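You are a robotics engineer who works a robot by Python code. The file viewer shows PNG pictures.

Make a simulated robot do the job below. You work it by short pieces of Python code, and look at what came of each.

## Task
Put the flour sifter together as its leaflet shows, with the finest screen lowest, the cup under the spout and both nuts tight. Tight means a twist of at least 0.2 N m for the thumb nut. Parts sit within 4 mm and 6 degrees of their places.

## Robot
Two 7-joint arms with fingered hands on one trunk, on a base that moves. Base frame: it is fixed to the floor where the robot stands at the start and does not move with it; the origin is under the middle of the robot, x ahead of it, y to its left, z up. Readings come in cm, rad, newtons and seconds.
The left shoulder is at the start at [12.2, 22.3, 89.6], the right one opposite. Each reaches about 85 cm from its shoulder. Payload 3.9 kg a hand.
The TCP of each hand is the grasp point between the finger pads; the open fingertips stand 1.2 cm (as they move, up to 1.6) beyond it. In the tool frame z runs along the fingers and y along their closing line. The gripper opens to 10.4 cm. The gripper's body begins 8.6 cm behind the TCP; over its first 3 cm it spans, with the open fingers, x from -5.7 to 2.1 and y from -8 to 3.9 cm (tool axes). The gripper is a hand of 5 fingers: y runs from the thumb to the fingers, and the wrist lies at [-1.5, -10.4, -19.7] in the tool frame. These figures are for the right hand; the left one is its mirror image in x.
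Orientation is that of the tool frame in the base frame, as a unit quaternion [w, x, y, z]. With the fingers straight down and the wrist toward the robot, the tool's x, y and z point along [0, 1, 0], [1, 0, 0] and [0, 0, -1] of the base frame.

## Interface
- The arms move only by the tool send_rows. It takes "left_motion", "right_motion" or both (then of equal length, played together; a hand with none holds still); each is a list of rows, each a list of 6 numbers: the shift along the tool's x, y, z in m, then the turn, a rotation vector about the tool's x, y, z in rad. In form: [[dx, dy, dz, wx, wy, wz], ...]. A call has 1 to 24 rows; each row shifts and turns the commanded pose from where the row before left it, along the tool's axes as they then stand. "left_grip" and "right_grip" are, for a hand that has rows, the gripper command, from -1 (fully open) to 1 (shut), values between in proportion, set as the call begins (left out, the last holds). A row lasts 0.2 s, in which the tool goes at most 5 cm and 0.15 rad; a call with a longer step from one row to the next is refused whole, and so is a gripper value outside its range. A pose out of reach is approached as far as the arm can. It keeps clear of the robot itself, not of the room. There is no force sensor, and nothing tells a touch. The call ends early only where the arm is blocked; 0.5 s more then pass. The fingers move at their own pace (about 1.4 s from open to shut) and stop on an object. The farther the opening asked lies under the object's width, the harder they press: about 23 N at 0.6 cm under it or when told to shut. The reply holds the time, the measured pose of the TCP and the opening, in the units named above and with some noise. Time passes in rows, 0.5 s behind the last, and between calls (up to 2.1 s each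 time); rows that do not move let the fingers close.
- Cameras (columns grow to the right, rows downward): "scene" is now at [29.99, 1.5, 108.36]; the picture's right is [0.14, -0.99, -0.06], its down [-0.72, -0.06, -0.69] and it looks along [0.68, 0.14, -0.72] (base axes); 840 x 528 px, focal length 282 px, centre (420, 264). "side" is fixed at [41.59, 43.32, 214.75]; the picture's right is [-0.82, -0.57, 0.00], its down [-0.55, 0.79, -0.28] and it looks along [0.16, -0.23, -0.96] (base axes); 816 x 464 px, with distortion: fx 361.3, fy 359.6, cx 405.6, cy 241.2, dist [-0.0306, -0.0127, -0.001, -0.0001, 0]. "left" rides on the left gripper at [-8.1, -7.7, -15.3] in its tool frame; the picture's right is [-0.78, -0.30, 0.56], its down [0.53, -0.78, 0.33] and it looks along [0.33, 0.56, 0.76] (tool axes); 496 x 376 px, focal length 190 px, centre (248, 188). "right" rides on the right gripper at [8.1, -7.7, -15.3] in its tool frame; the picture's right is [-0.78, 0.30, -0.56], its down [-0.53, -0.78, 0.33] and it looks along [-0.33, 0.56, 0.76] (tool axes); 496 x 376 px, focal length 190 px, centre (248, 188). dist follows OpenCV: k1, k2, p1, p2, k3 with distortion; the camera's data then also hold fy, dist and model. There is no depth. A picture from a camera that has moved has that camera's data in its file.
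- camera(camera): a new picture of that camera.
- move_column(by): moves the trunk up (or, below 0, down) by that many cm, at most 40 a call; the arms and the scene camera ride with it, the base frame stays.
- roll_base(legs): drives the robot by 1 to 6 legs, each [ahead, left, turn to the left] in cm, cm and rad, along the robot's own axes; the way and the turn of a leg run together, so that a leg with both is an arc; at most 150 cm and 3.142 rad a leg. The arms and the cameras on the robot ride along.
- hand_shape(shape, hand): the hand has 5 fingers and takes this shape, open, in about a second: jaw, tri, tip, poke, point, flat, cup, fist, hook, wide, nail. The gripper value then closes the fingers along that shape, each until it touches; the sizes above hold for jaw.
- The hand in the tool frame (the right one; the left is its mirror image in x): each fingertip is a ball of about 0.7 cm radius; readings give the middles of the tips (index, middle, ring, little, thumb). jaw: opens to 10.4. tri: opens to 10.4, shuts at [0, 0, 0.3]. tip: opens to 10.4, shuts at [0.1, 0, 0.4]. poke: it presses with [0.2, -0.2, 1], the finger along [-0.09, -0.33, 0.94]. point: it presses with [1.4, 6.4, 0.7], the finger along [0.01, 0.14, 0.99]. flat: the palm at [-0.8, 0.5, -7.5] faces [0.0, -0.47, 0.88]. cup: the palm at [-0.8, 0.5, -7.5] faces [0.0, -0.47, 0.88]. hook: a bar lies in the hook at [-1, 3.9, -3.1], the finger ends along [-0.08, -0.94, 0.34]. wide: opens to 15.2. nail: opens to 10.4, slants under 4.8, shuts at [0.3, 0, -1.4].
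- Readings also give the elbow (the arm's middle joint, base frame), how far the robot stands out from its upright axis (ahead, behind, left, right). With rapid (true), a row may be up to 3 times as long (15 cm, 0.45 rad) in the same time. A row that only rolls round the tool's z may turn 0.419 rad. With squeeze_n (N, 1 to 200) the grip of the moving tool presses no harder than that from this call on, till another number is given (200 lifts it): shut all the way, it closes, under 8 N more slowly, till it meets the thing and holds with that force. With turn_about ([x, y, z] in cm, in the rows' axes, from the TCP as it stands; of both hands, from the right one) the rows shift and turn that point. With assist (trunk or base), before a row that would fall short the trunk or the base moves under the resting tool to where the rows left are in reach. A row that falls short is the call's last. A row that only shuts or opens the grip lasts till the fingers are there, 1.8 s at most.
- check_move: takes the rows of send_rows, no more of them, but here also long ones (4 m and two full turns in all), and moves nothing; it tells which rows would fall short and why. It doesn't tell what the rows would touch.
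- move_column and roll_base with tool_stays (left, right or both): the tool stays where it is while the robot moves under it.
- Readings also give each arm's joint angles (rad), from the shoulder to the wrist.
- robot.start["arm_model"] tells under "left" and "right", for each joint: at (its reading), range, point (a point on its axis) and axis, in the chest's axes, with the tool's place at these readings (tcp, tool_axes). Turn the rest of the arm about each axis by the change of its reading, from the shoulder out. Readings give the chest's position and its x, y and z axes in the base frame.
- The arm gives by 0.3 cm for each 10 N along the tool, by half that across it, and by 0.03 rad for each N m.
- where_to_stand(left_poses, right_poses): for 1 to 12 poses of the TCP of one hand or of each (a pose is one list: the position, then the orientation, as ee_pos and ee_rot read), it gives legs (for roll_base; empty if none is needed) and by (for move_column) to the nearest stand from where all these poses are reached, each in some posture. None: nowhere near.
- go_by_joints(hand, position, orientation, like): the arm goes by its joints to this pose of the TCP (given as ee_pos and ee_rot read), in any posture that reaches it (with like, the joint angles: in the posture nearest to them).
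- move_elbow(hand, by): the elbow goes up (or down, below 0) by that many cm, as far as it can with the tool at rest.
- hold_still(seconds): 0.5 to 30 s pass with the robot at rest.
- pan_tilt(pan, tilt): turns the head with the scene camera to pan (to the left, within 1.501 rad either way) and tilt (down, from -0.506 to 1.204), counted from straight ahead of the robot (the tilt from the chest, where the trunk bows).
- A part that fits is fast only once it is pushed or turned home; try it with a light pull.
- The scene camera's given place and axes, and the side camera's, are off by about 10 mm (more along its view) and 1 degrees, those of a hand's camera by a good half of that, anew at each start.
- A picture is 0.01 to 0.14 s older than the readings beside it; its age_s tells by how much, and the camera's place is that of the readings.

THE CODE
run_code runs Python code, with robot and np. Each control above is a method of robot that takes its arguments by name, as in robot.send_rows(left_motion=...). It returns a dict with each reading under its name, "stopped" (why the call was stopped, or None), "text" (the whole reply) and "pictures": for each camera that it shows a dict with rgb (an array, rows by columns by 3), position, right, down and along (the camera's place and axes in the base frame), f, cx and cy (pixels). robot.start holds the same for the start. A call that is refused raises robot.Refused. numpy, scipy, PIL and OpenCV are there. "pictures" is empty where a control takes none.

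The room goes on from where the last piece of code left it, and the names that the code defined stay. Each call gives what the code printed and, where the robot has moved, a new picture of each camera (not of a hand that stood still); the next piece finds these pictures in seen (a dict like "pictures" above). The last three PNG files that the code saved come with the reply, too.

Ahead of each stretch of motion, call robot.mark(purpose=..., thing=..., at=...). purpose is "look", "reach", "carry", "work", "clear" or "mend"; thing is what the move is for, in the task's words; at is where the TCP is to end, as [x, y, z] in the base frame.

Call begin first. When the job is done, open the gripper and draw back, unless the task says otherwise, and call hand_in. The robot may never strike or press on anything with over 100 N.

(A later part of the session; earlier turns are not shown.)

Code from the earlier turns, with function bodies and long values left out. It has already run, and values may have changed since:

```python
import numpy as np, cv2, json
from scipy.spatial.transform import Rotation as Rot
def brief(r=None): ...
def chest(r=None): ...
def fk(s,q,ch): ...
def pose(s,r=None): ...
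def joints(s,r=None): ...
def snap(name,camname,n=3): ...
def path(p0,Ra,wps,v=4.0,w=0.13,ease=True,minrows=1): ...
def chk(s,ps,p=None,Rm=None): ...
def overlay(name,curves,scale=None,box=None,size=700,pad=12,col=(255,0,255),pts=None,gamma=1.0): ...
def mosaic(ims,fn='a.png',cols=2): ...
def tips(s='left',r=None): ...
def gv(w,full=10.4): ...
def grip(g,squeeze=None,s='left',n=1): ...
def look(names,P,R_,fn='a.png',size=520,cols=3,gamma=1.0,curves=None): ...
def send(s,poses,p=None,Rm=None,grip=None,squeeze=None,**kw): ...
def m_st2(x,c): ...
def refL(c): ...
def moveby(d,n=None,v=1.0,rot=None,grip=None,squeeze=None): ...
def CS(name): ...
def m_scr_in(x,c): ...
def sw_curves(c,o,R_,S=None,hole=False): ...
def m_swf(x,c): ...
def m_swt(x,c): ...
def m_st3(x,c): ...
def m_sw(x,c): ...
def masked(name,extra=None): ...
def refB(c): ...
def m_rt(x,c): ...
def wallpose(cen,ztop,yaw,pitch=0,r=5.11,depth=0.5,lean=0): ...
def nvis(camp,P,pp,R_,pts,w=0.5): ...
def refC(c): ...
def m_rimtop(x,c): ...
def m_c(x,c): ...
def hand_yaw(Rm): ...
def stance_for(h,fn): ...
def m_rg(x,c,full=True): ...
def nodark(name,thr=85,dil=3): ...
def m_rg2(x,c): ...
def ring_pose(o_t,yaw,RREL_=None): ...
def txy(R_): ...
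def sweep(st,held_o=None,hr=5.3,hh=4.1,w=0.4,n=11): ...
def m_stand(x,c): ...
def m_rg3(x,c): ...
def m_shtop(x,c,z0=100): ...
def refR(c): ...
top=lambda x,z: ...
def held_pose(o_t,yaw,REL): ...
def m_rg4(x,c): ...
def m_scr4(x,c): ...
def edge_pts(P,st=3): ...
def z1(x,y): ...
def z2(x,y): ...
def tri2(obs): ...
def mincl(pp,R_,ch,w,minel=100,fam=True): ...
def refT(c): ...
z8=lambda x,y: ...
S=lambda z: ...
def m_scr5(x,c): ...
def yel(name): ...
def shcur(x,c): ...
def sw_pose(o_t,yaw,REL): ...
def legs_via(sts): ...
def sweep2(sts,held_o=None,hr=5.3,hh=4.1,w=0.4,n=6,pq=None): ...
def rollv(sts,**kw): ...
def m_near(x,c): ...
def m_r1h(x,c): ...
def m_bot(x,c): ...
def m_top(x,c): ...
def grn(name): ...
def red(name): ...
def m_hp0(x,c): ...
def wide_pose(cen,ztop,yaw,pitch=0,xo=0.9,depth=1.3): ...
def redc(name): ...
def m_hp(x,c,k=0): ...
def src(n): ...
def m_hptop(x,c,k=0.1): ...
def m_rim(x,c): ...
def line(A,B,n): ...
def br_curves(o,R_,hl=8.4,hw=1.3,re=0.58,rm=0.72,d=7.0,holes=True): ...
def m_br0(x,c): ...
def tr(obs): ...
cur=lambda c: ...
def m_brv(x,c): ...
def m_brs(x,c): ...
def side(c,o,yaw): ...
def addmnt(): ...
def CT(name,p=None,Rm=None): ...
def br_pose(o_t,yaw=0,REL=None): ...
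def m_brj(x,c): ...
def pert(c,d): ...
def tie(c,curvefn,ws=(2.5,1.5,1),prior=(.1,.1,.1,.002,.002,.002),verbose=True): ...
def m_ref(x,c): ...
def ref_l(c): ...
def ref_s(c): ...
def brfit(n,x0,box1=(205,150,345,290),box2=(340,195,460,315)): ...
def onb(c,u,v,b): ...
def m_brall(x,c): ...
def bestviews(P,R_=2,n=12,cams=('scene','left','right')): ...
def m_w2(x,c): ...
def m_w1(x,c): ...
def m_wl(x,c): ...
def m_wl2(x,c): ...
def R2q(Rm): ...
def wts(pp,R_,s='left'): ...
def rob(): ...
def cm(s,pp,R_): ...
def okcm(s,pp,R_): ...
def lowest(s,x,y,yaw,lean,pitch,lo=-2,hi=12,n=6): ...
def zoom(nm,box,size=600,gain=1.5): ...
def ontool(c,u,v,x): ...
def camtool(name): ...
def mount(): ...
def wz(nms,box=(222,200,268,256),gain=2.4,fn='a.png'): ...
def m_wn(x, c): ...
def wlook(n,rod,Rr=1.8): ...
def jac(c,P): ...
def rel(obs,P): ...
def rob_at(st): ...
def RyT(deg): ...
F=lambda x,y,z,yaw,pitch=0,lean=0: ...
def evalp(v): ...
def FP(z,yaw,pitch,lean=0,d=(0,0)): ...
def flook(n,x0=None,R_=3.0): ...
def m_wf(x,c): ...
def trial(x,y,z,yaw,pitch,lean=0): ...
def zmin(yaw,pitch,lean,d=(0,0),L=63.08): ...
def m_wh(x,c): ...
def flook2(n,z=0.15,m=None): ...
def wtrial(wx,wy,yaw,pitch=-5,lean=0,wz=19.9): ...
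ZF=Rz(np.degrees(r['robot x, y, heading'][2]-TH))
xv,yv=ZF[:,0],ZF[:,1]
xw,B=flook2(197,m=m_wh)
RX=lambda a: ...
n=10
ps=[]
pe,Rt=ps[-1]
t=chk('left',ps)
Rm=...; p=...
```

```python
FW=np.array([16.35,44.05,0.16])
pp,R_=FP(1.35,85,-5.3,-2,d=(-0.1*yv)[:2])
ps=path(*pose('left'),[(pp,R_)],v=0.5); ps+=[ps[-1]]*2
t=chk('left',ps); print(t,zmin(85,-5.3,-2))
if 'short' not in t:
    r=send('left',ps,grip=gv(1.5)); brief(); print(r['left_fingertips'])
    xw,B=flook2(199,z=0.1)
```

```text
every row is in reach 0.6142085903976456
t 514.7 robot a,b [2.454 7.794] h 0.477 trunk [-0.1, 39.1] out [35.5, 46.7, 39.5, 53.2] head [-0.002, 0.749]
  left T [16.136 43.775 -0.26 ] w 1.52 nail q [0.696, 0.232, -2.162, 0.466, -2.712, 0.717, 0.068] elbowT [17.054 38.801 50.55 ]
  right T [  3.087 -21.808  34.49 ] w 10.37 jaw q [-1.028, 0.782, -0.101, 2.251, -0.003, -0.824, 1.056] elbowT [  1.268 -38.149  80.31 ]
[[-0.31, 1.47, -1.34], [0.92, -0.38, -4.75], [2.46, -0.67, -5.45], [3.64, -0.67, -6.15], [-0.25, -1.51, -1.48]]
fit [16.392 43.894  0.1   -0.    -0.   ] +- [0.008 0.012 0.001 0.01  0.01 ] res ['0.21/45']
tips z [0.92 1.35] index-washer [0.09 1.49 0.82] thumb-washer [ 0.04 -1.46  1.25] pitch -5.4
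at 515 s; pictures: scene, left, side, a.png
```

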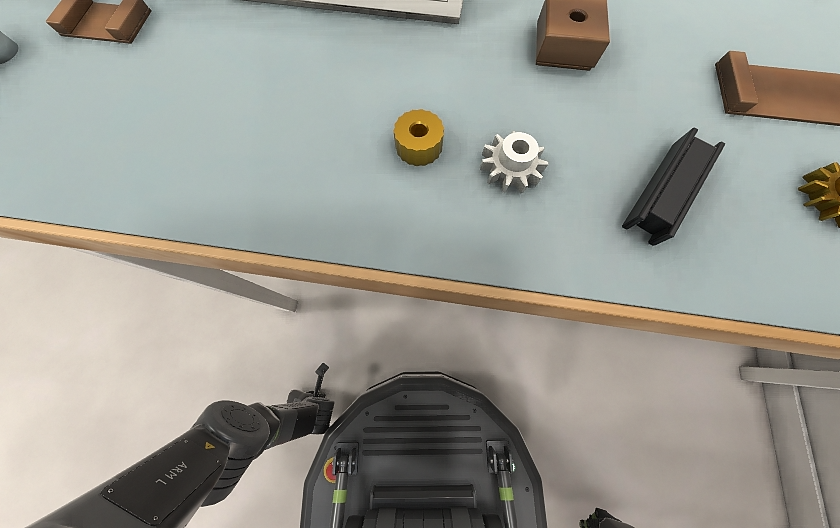

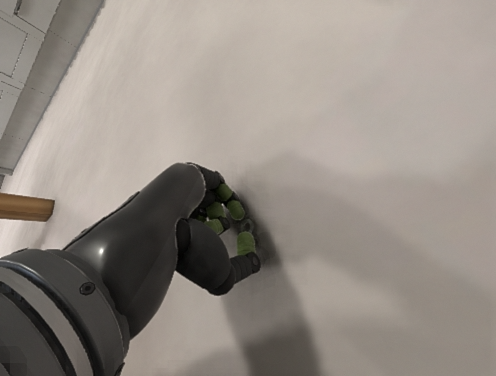

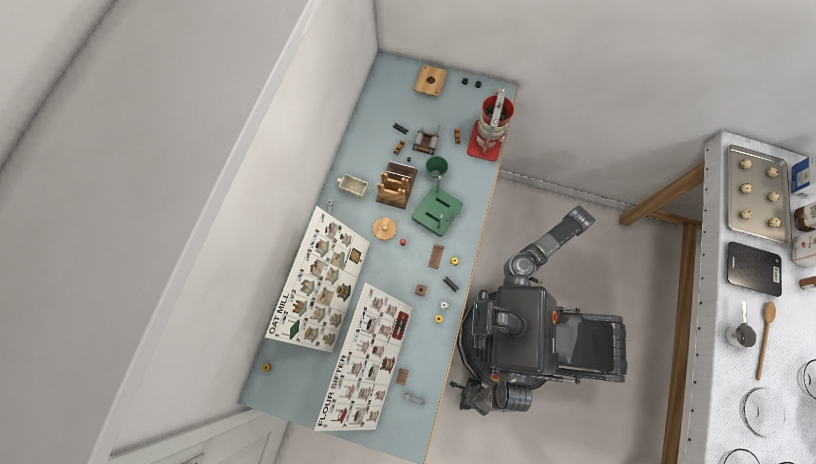

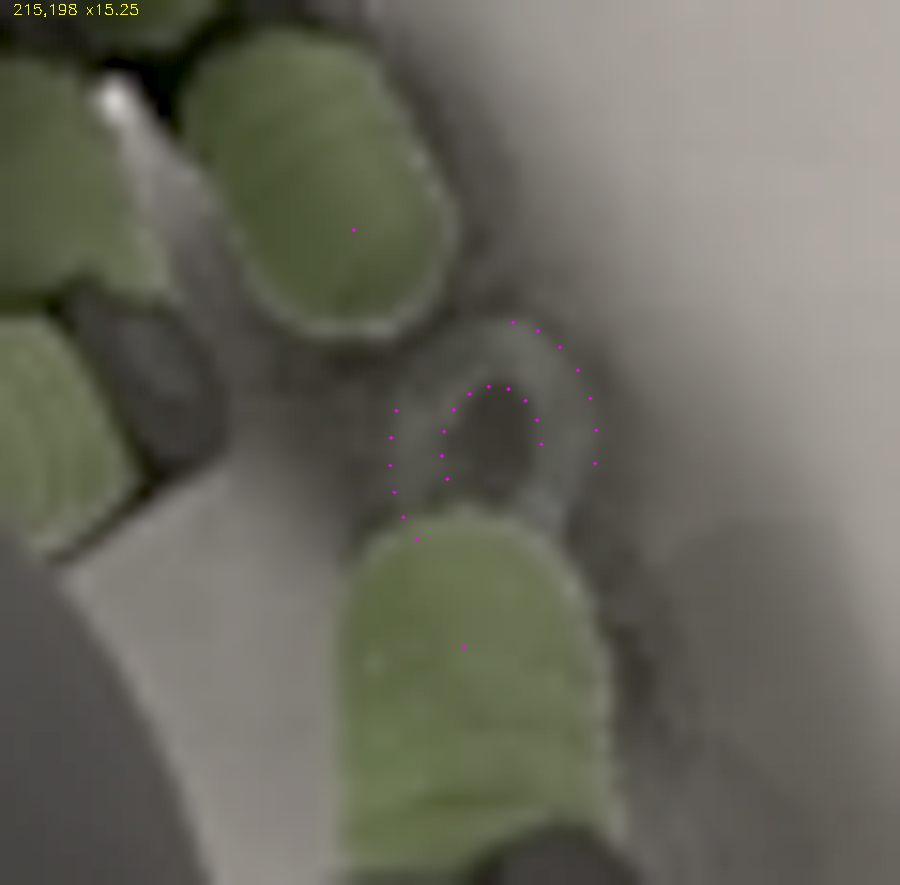

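```python
p,Rm=pose('left')
p1=p+[0,0,-0.26]-0.05*B[0]
ps=[(p1,Rm),(p1-0.25*B[1],Rm),(p1-0.5*B[1],Rm),(p1-0.65*B[1],Rm),(p1-0.65*B[1],Rm)]
t=chk('left',ps); print(t)
if 'short' not in t:
    r=send('left',ps,p,Rm); brief(); print(r['left_fingertips'],'cmd',ps[-1][0].round(2),r['chest axes'][1])
    FW=np.r_[xw[:2]-0.2*B[1][:2],0.16]; xw,B=flook2(200,z=0.1)
    mosaic([overlay(CT(n),[np.array([[0,0,0.],[0,0,0]])],box=(225,207,259,241),size=800,gamma=0.6) for n in ('l200','l169')],'b.png',2)
```

```text
every row is in reach
t 515.8 robot a,b [2.454 7.794] h 0.477 trunk [-0.1, 39.1] out [35.5, 46.7, 39.2, 53.2] head [-0.002, 0.749]
  left T [16.269 43.604 -0.48 ] w 1.52 nail q [0.681, 0.208, -2.157, 0.415, -2.7, 0.7, 0.051] elbowT [16.909 37.764 50.35 ]
  right T [  3.077 -21.805  34.48 ] w 10.37 jaw q [-1.028, 0.782, -0.103, 2.251, -0.003, -0.824, 1.056] elbowT [  1.268 -38.149  80.31 ]
[[-0.31, 1.47, -1.34], [0.92, -0.38, -4.75], [2.46, -0.67, -5.45], [3.61, -0.75, -6.24], [-0.25, -1.51, -1.48]] cmd [16.13 43.12 -0.52] [-0.4577, 0.8891, 0.0006]
fit [16.491 43.879  0.1   -0.    -0.   ] +- [0.008 0.013 0.001 0.01  0.01 ] res ['0.21/46']
tips z [0.7  1.13] index-washer [0.12 1.33 0.6 ] thumb-washer [ 0.06 -1.62  1.03] pitch -5.4
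at 516 s; pictures: scene, side, a.png, b.png
```

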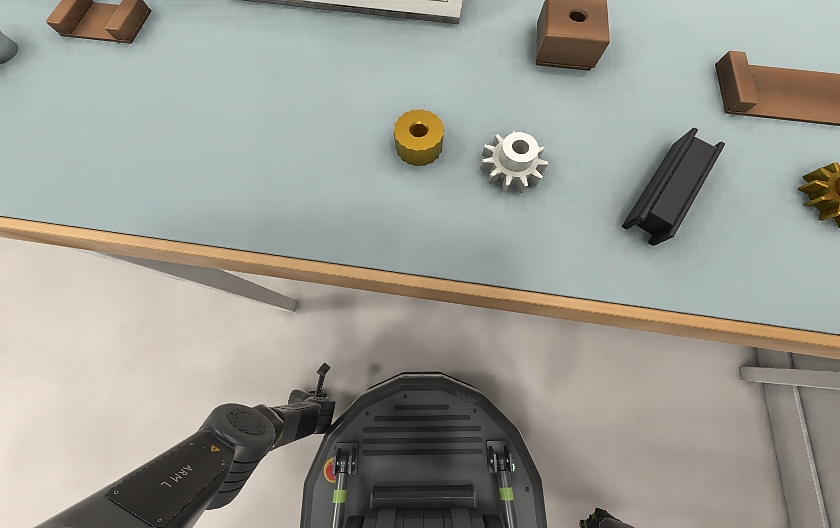

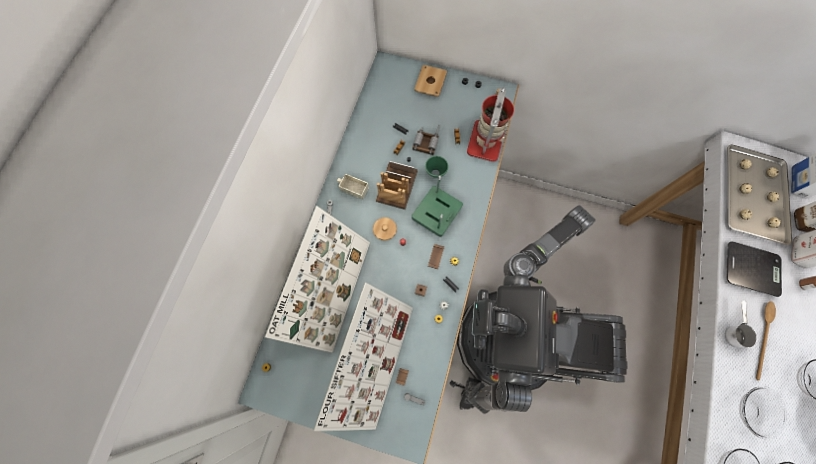

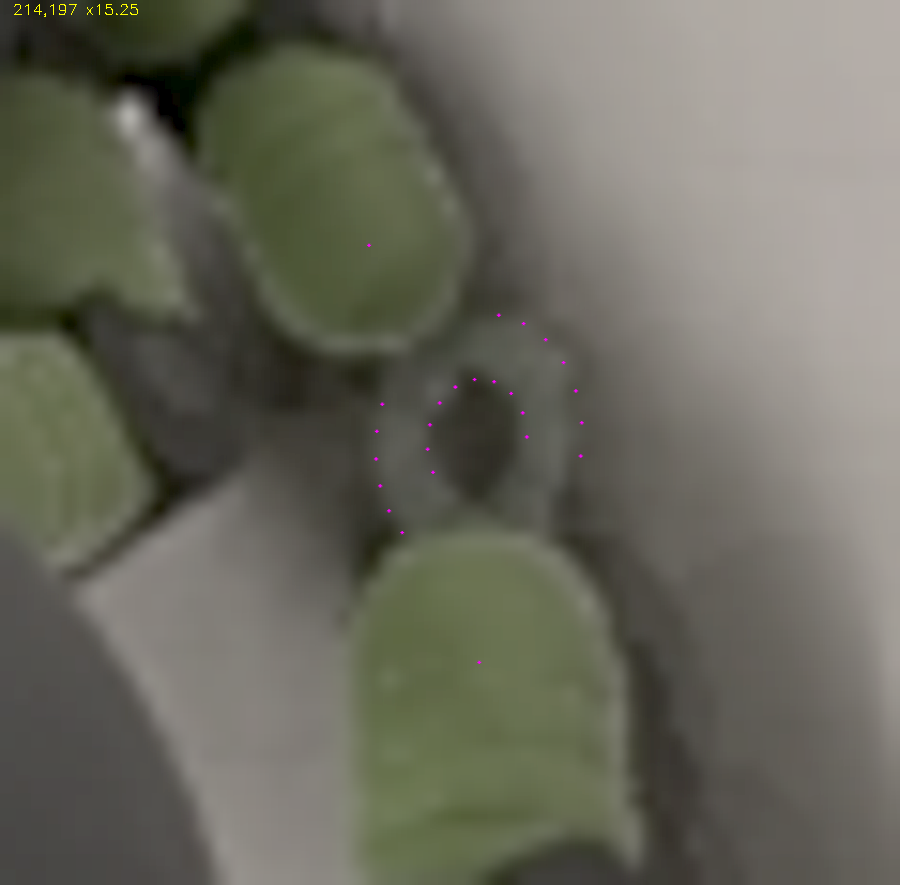

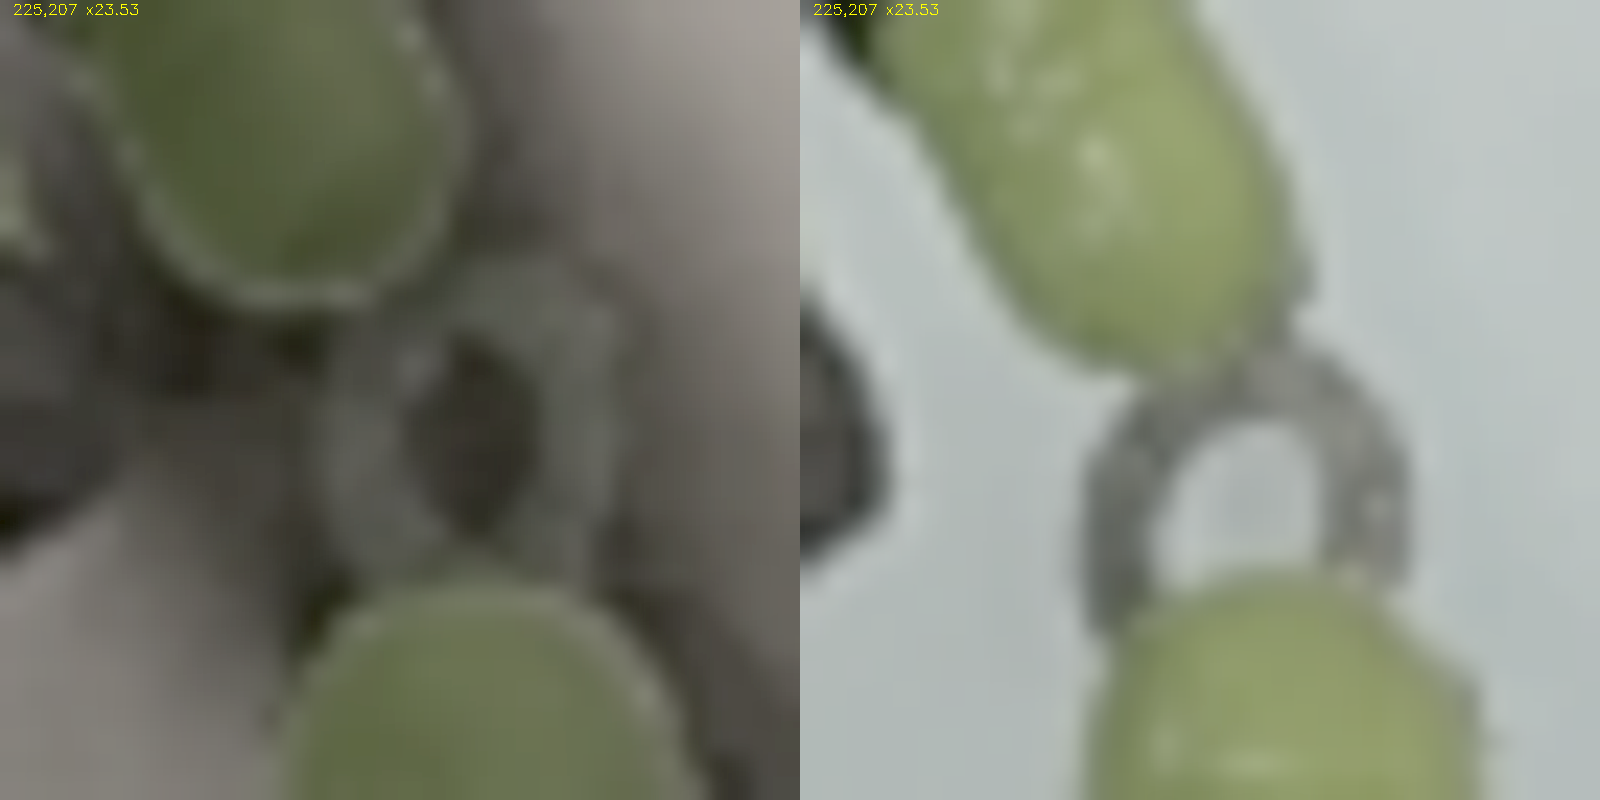

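```python
p,Rm=pose('left'); t_,Rc,pts,_=fk('left',joints('left'),chest()); print('wrist offset',(ZF.T@(pts[5]-pts[1])).round(2))
ps=[(p+0.1*B[1]+[0,0,-0.2],Rm),(p+0.2*B[1]+[0,0,-0.4],Rm),(p+0.3*B[1]+[0,0,-0.58],Rm),(p+0.3*B[1]+[0,0,-0.58],Rm)]
t=chk('left',ps); print(t)
if 'short' not in t:
    r=send('left',ps,p,Rm); brief(); print(r['left_fingertips'],'cmd',ps[-1][0].round(2),r['chest axes'][1])
    FW=np.r_[xw[:2],0.16]; xw,B=flook2(201,z=0.1)
```

```text
wrist offset [  2.39   2.54 -62.37]
every row is in reach
t 517.1 robot a,b [2.451 7.784] h 0.477 trunk [-0.1, 39.1] out [35.4, 46.7, 39.5, 53.3] head [-0.002, 0.749]
  left T [16.022 44.002 -0.75 ] w 1.53 nail q [0.648, 0.164, -2.145, 0.297, -2.674, 0.651, 0.012] elbowT [15.731 35.964 50.31 ]
  right T [  3.052 -21.849  34.44 ] w 10.37 jaw q [-1.026, 0.782, -0.103, 2.251, -0.003, -0.824, 1.056] elbowT [  1.022 -38.256  80.4  ]
[[-0.39, 1.15, -1.57], [0.92, -0.38, -4.75], [2.46, -0.67, -5.45], [3.61, -0.75, -6.24], [-0.25, -1.51, -1.48]] cmd [16.25 43.9  -1.06] [-0.4576, 0.8892, 0.0016]
fit [16.299 43.854  0.1    0.     0.   ] +- [0.009 0.011 0.001 0.01  0.01 ] res ['0.21/43']
tips z [0.71 0.84] index-washer [0.18 1.44 0.61] thumb-washer [ 0.03 -1.22  0.74] pitch -4.8
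at 517 s; pictures: scene, left, side, a.png
```

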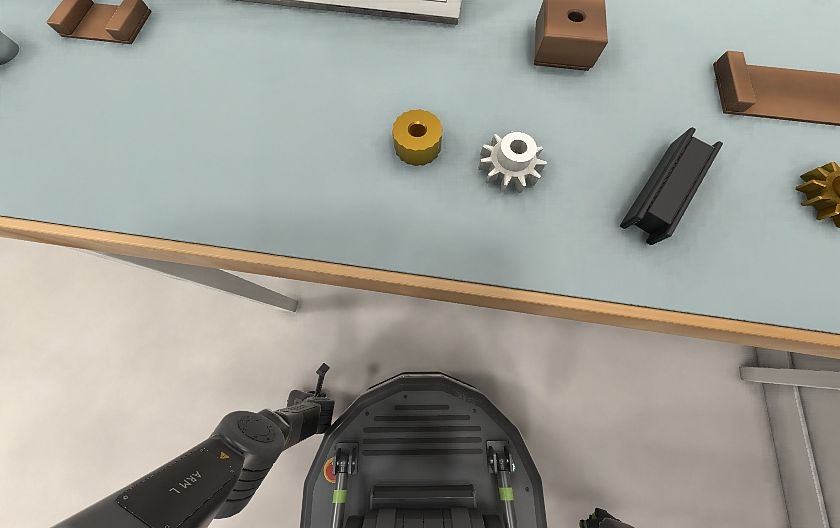

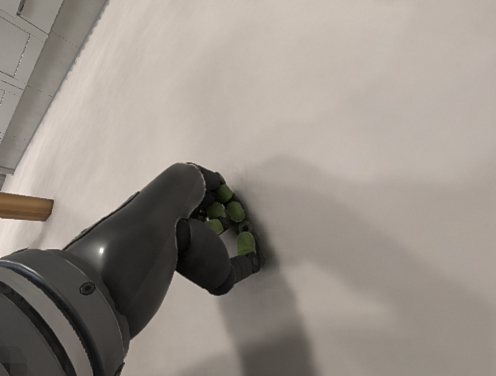

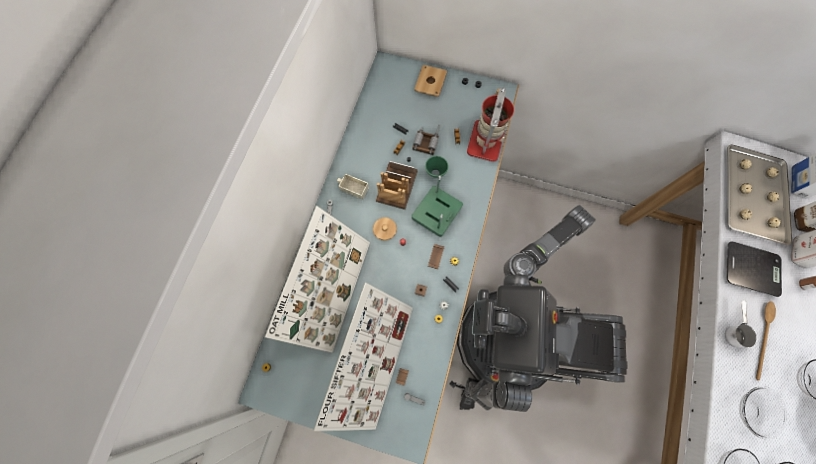

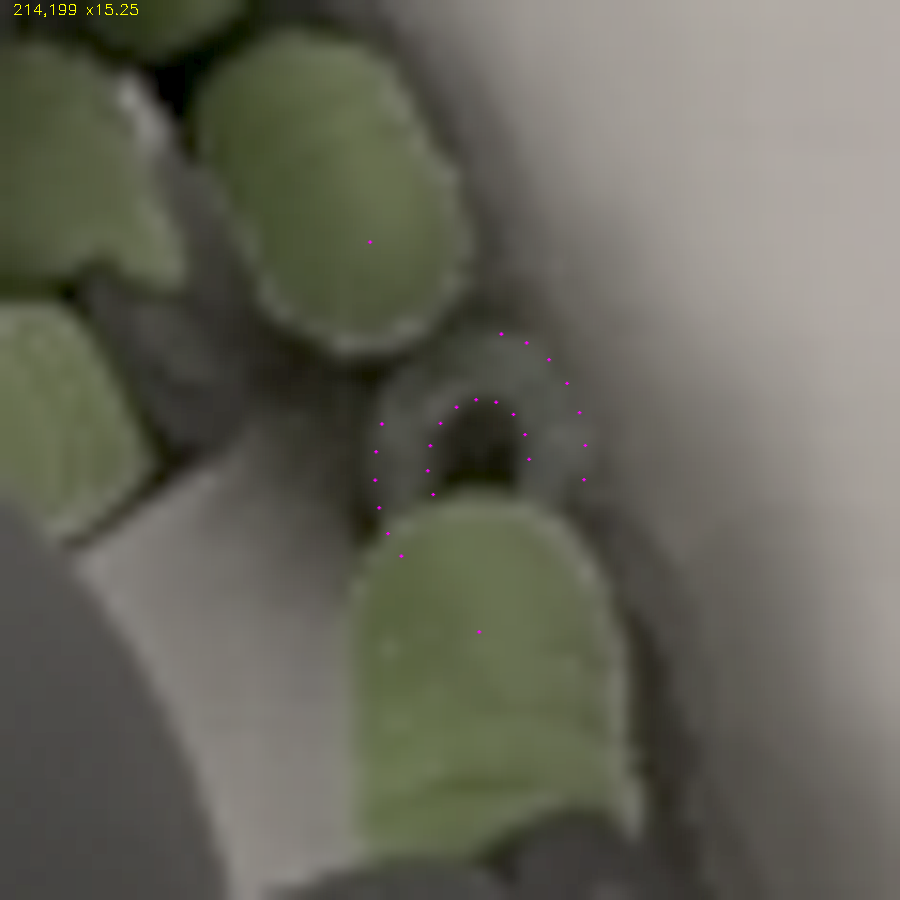

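```python
p,Rm=pose('left')
ps=[(p+0.05*B[1]+[0,0,-0.03],Rm@RX(-0.45)),(p+0.1*B[1]+[0,0,-0.07],Rm@RX(-0.9))]
t=chk('left',ps); print(t)
if 'short' not in t:
    r=send('left',ps,p,Rm); print(r['stopped'],r['left_fingertips'],tips()[[0,4]].round(2),joints('left').round(2),r['chest axes'][1])
    if not r['stopped']:
        r=grip(1,squeeze=4,n=2); brief()
        FW=np.r_[xw[:2]+0.2*B[1][:2],0.16]; xw,B=flook2(202,z=0.1,m=m_wh)
        mosaic([overlay(CT(n),[np.array([[0,0,0.],[0,0,0]])],box=(227,211,259,243),size=800,gamma=0.6) for n in ('l202','l169')],'b.png',2)
```

```text
every row is in reach
None [[-0.42, 1.16, -1.62], [0.92, -0.38, -4.75], [2.46, -0.67, -5.45], [3.61, -0.75, -6.24], [-0.25, -1.51, -1.48]] [[16.39 45.35  0.75]
 [16.4  42.67  0.8 ]] [ 0.62  0.13 -2.14  0.22 -2.66  0.63 -0.01] [-0.4576, 0.8892, 0.0021]
width 1.09 [[-0.41, 1.02, -1.68], [0.86, -0.38, -5.35], [2.53, -0.66, -6.08], [3.6, -0.88, -6.72], [-0.3, -1.28, -1.63]]
t 519.2 robot a,b [2.454 7.794] h 0.477 trunk [-0.1, 39.1] out [35.5, 46.7, 39.6, 53.3] head [-0.002, 0.749]
  left T [16.    44.094 -0.74 ] w 1.09 nail q [0.632, 0.141, -2.14, 0.243, -2.663, 0.635, -0.003] elbowT [15.516 35.477 49.84 ]
  right T [  3.071 -21.824  34.48 ] w 10.37 jaw q [-1.028, 0.782, -0.101, 2.253, -0.003, -0.824, 1.056] elbowT [  1.401 -38.13   80.3  ]
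fit [16.302 44.143  0.1   -0.    -0.   ] +- [0.01  0.01  0.001 0.01  0.01 ] res ['0.20/42']
tips z [0.85 0.97] index-washer [0.15 1.11 0.75] thumb-washer [ 0.04 -1.18  0.87] pitch -4.2
at 519 s; pictures: scene, left, side, a.png, b.png
```

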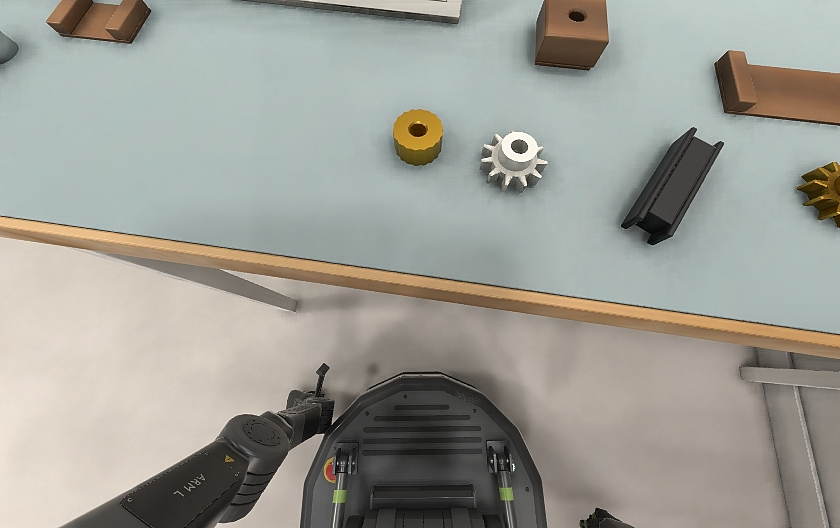

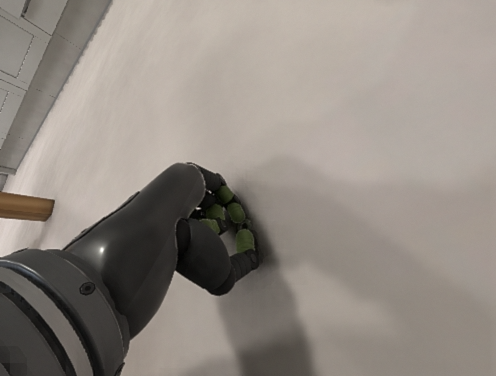

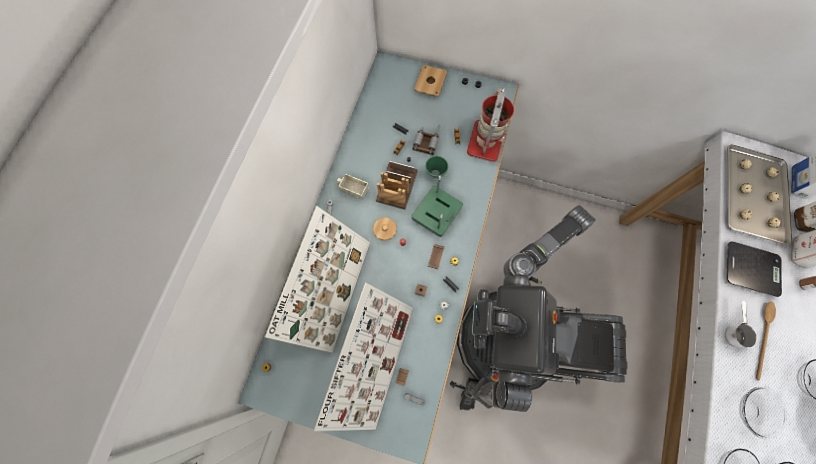

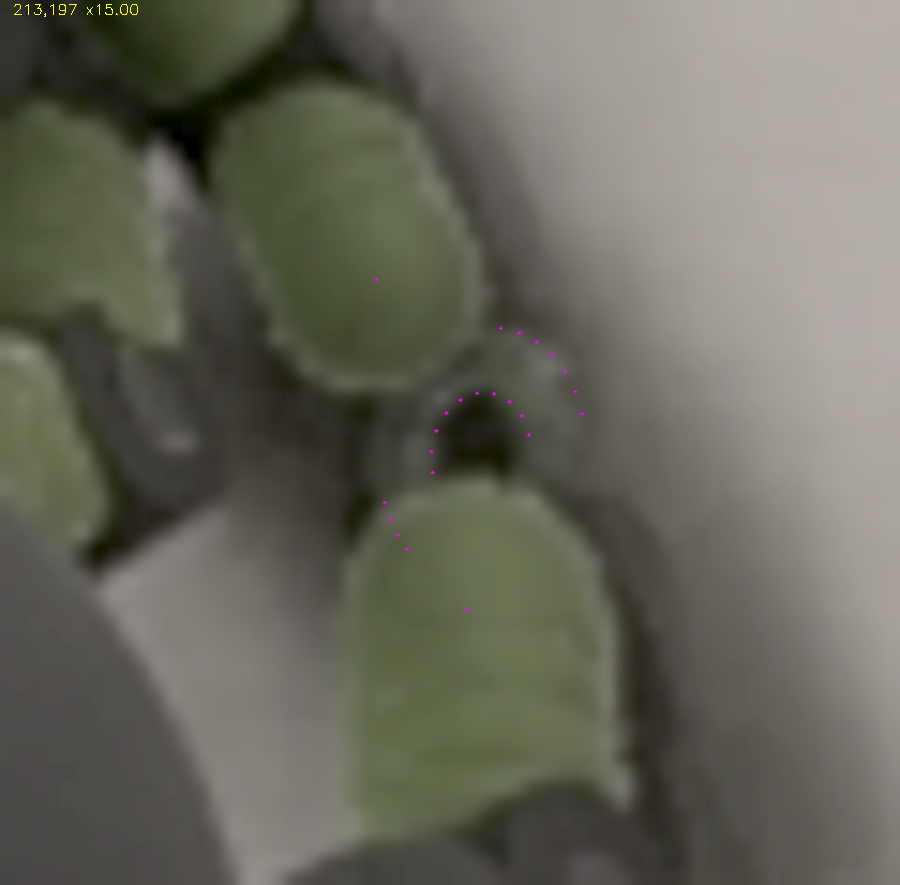

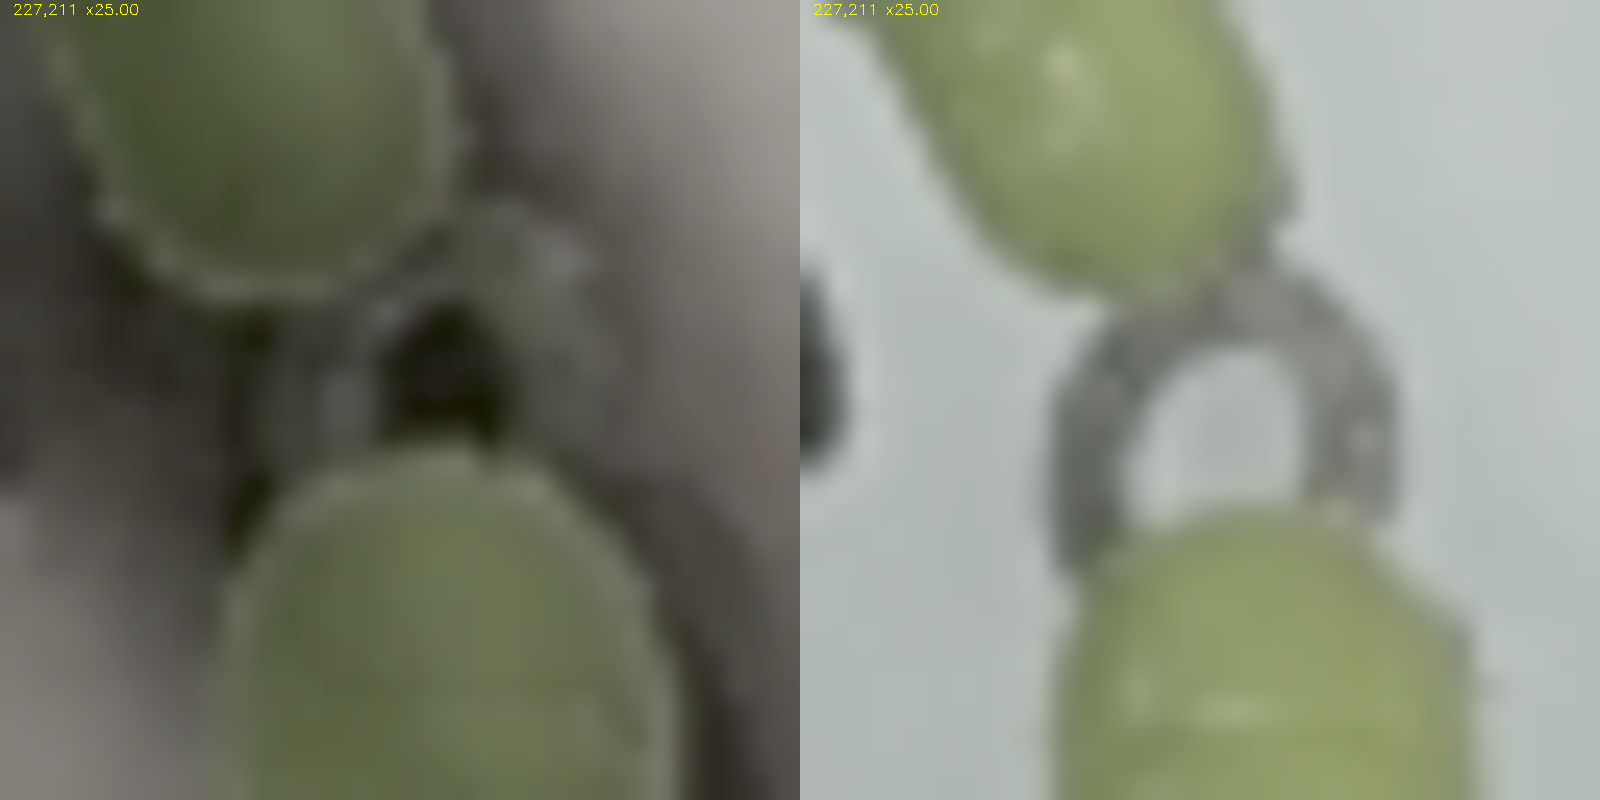

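```python
p,Rm=pose('left')
ps=[(p+0.1*B[1]*min(1,z/0.4)+[0,0,z],Rm) for z in (0.1,0.2,0.3,0.42,0.6,0.85,1.15)]
r=send('left',ps,p,Rm); brief(); print(r['left_fingertips'],tips()[[0,4]].round(2))
snap('l203','left',16); c=CT('l203'); p,Rm=pose('left')
look([c],p+Rm@np.array([-0.2,-0.2,-0.9]),2.2,size=900,cols=1,gamma=0.6)
```

```text
t 521.1 robot a,b [2.464 7.791] h 0.477 trunk [-0.1, 39.1] out [35.5, 46.7, 38.9, 53.2] head [-0.002, 0.749]
  left T [16.161 44.009 -0.02 ] w 0.02 nail q [0.703, 0.241, -2.166, 0.49, -2.716, 0.742, 0.08] elbowT [17.385 39.039 50.79 ]
  right T [  3.077 -21.805  34.5  ] w 10.37 jaw q [-1.028, 0.782, -0.101, 2.251, -0.003, -0.824, 1.056] elbowT [  1.401 -38.13   80.3  ]
[[-0.38, 0.61, -1.3], [0.97, -0.46, -4.7], [2.54, -0.75, -5.61], [3.66, -0.87, -6.18], [-0.23, -0.71, -1.53]] [[16.53 44.75  1.21]
 [16.48 43.45  1.56]]
at 521 s; pictures: scene, left, side, a.png
```

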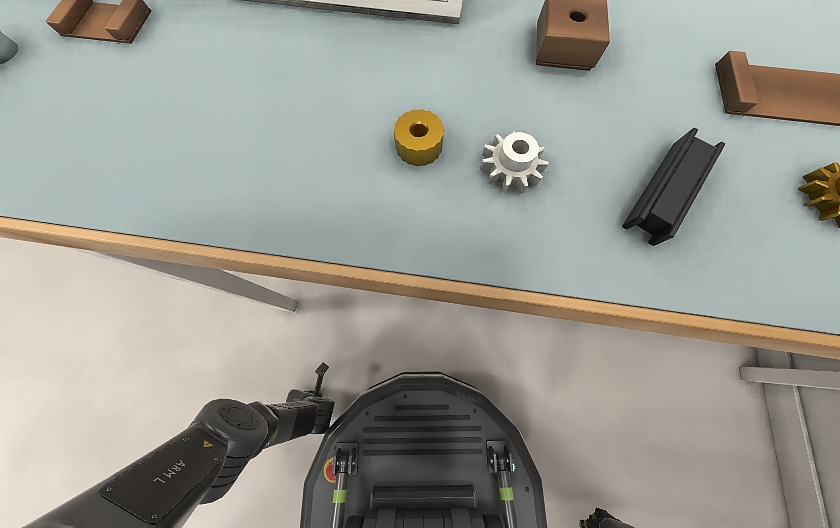

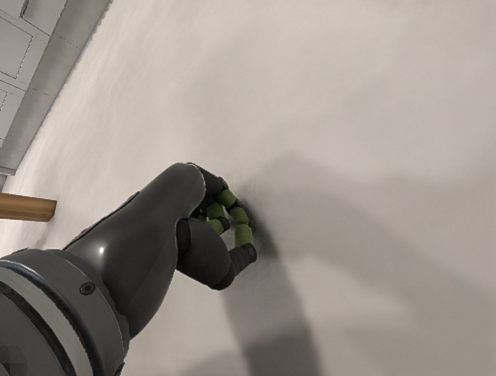

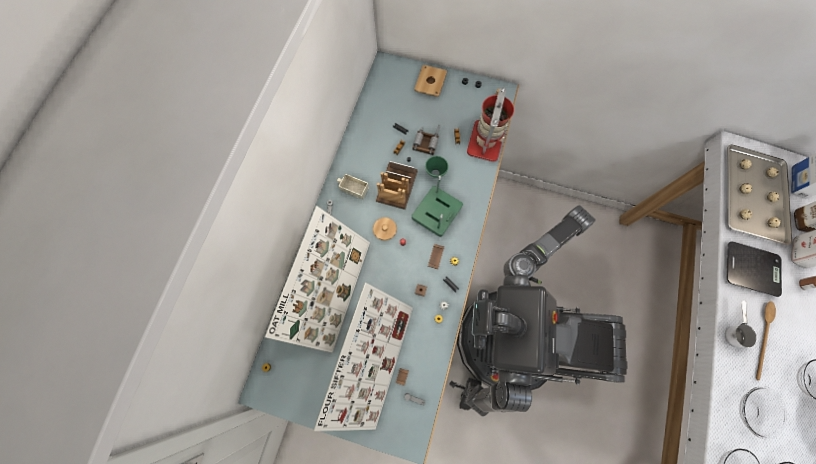

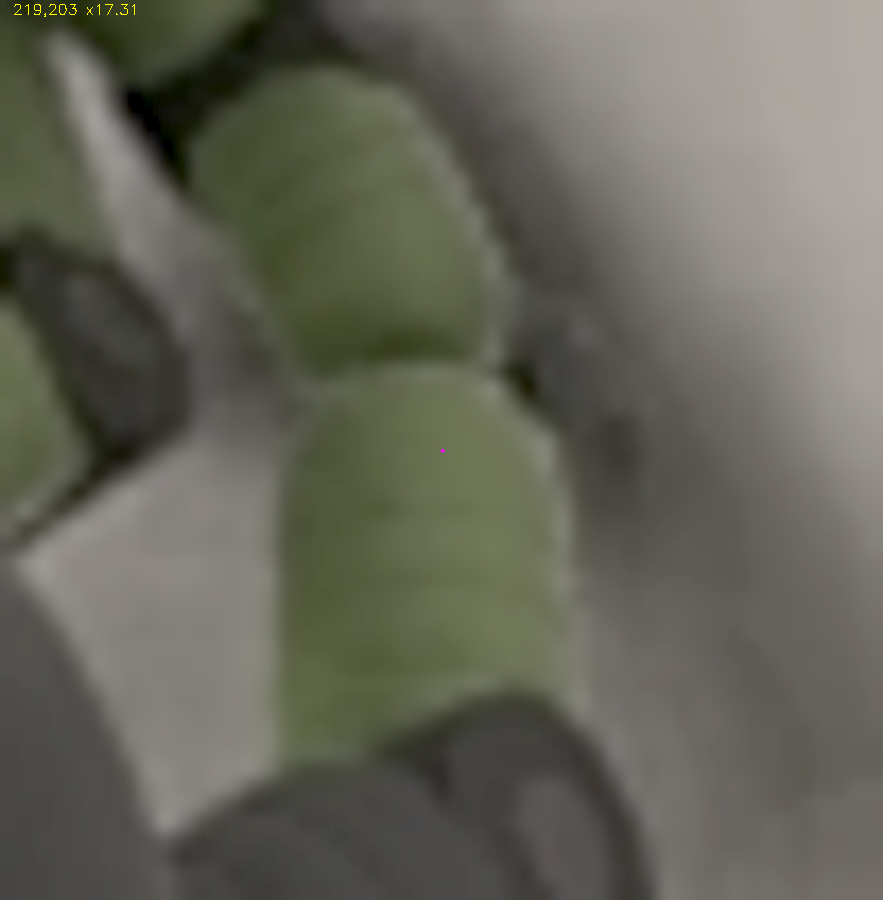

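```python
FW=np.array([16.35,44.15,0.16])
pp,R_=FP(1.35,85,-5.5,-2,d=(-0.2*yv)[:2])
ps=path(*pose('left'),[(pp,R_)],v=0.5); ps+=[ps[-1]]*2
t=chk('left',ps); print(t)
if 'short' not in t:
    r=send('left',ps,grip=gv(1.6)); brief(); print(r['left_fingertips'])
    xw,B=flook2(204,z=0.12)
```

```text
every row is in reach
t 522.0 robot a,b [2.454 7.794] h 0.477 trunk [-0.1, 39.1] out [35.5, 46.7, 39.7, 53.2] head [-0.002, 0.749]
  left T [15.981 43.911  0.06 ] w 1.61 nail q [0.707, 0.246, -2.164, 0.501, -2.71, 0.737, 0.072] elbowT [17.101 39.386 50.76 ]
  right T [  3.087 -21.808  34.49 ] w 10.37 jaw q [-1.028, 0.782, -0.101, 2.251, -0.003, -0.824, 1.056] elbowT [  1.36 -38.    80.46]
[[-0.31, 1.55, -1.3], [0.97, -0.46, -4.7], [2.54, -0.75, -5.61], [3.66, -0.87, -6.18], [-0.21, -1.64, -1.52]]
fit [16.269 44.276  0.12  -0.    -0.   ] +- [0.009 0.014 0.001 0.01  0.01 ] res ['0.25/43']
tips z [1.2  1.71] index-washer [0.05 1.31 1.08] thumb-washer [-0.04 -1.84  1.59] pitch -5.1
at 522 s; pictures: scene, left, side, a.png
```

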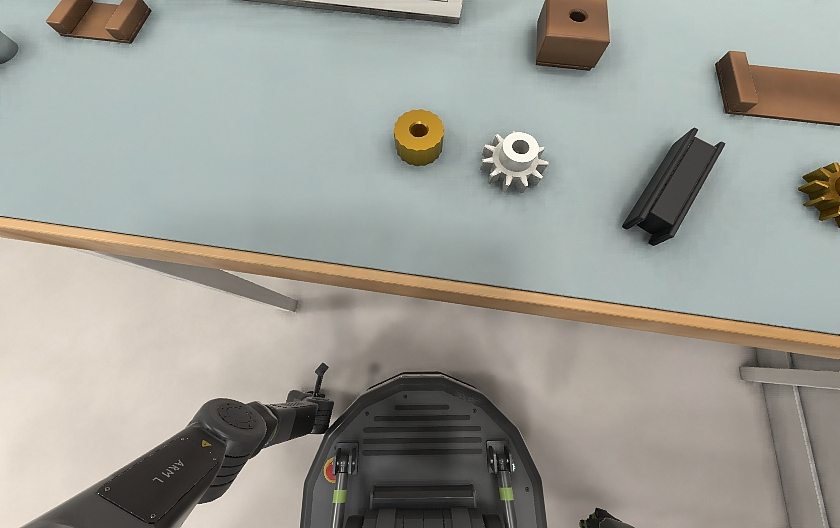

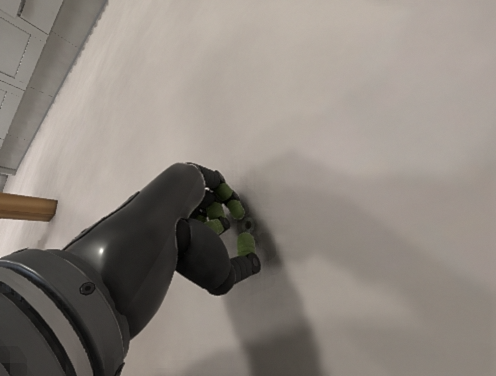

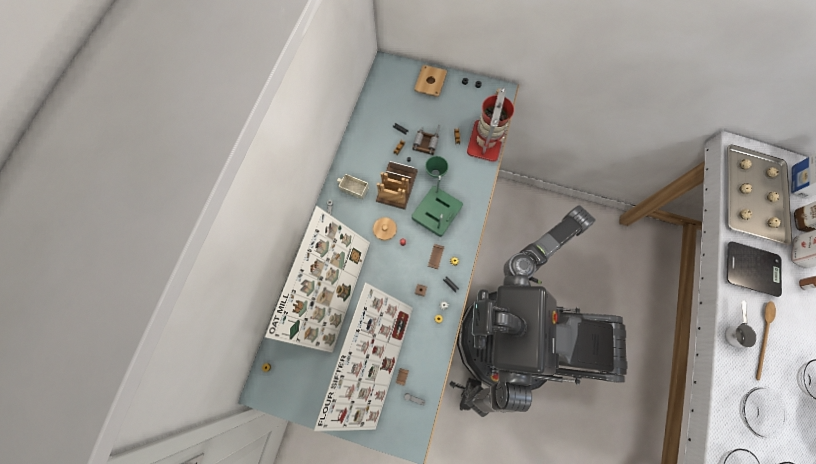

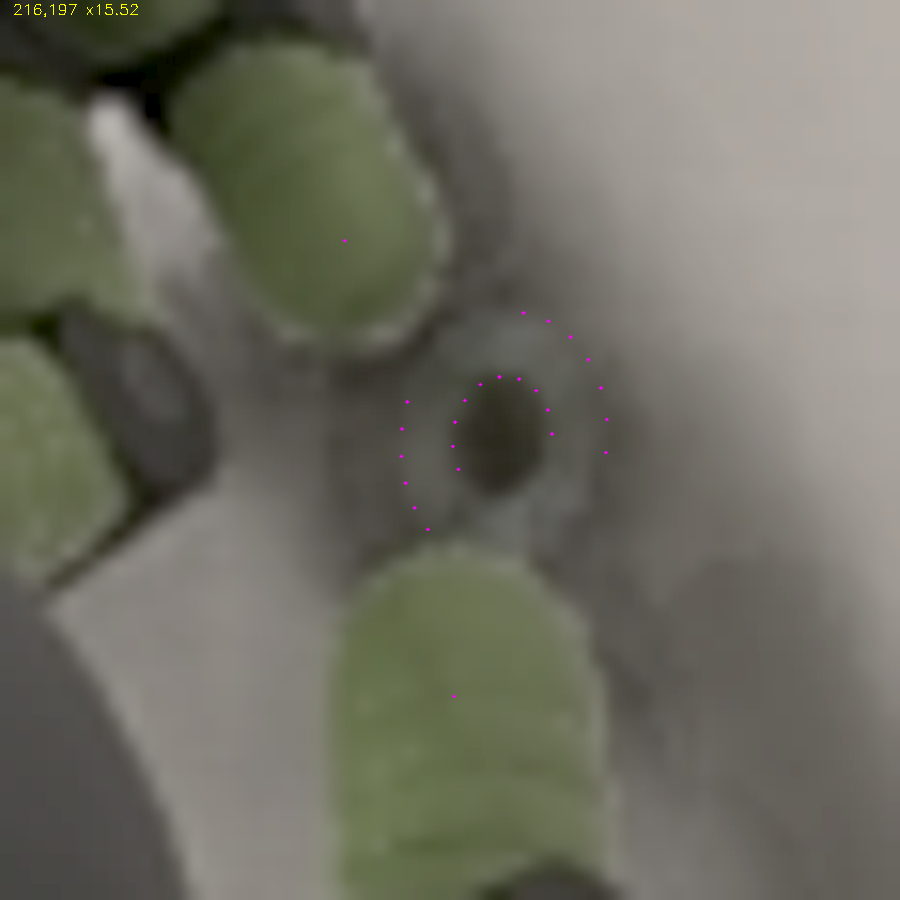

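```python
p,Rm=pose('left')
p1=p+0.1*B[1]+[0,0,-0.45]
p2=p1+0.2*B[1]+[0,0,-0.85]
Rt=Rm@RX(0.8)
ps=[(p1,Rm),(p1+(p2-p1)*0.4,Rm),(p1+(p2-p1)*0.75,Rt),(p2,Rt),(p2,Rt)]
t=chk('left',ps); print(t)
if 'short' not in t:
    r=send('left',ps,p,Rm); print(r['stopped'],r['left_fingertips'],tips()[[0,4]].round(2),joints('left').round(2),r['chest axes'][1])
    FW=np.r_[xw[:2],0.16]; xw,B=flook2(205,z=0.12)
    if not r['stopped']:
        r=grip(1,squeeze=14,n=2); brief()
        FW=np.r_[xw[:2]+0.2*B[1][:2],0.16]; xw,B=flook2(206,z=0.12,m=m_wh)
        mosaic([overlay(CT(n),[np.array([[0,0,0.],[0,0,0]])],box=(225,207,261,243),size=800,gamma=0.6) for n in ('l205','l206')],'b.png',2)
```

```text
every row is in reach
None [[-0.38, 1.11, -1.65], [0.97, -0.46, -4.7], [2.54, -0.75, -5.61], [3.66, -0.87, -6.18], [-0.21, -1.64, -1.52]] [[16.29 45.77  0.67]
 [16.29 43.01  0.78]] [ 0.58  0.08 -2.1   0.05 -2.62  0.53 -0.1 ] [-0.4576, 0.8892, 0.0026]
fit [16.401 44.285  0.12   0.    -0.   ] +- [0.01  0.011 0.001 0.01  0.01 ] res ['0.31/43']
tips z [0.67 0.78] index-washer [-0.02  1.48  0.55] thumb-washer [-0.19 -1.27  0.66] pitch -4.9
width 1.18 [[-0.47, 0.91, -1.84], [0.79, -0.4, -4.85], [2.51, -0.74, -5.65], [3.54, -0.77, -6.41], [-0.22, -1.2, -1.66]]
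t 524.4 robot a,b [2.454 7.794] h 0.477 trunk [-0.1, 39.1] out [35.4, 46.7, 40.2, 53.3] head [-0.002, 0.749]
  left T [15.79  44.701 -0.86 ] w 1.18 nail q [0.581, 0.079, -2.105, 0.052, -2.616, 0.527, -0.105] elbowT [14.36  33.174 49.71 ]
  right T [  3.046 -21.931  34.4  ] w 10.37 jaw q [-1.026, 0.78, -0.103, 2.253, -0.005, -0.826, 1.056] elbowT [  1.344 -38.269  80.22 ]
fit [16.3   44.758  0.12  -0.    -0.   ] +- [0.009 0.01  0.001 0.01  0.01 ] res ['0.15/39']
tips z [0.88 0.89] index-washer [0.02 1.03 0.76] thumb-washer [-0.23 -1.08  0.77] pitch -4.8
at 524 s; pictures: scene, left, side, a.png, b.png
```

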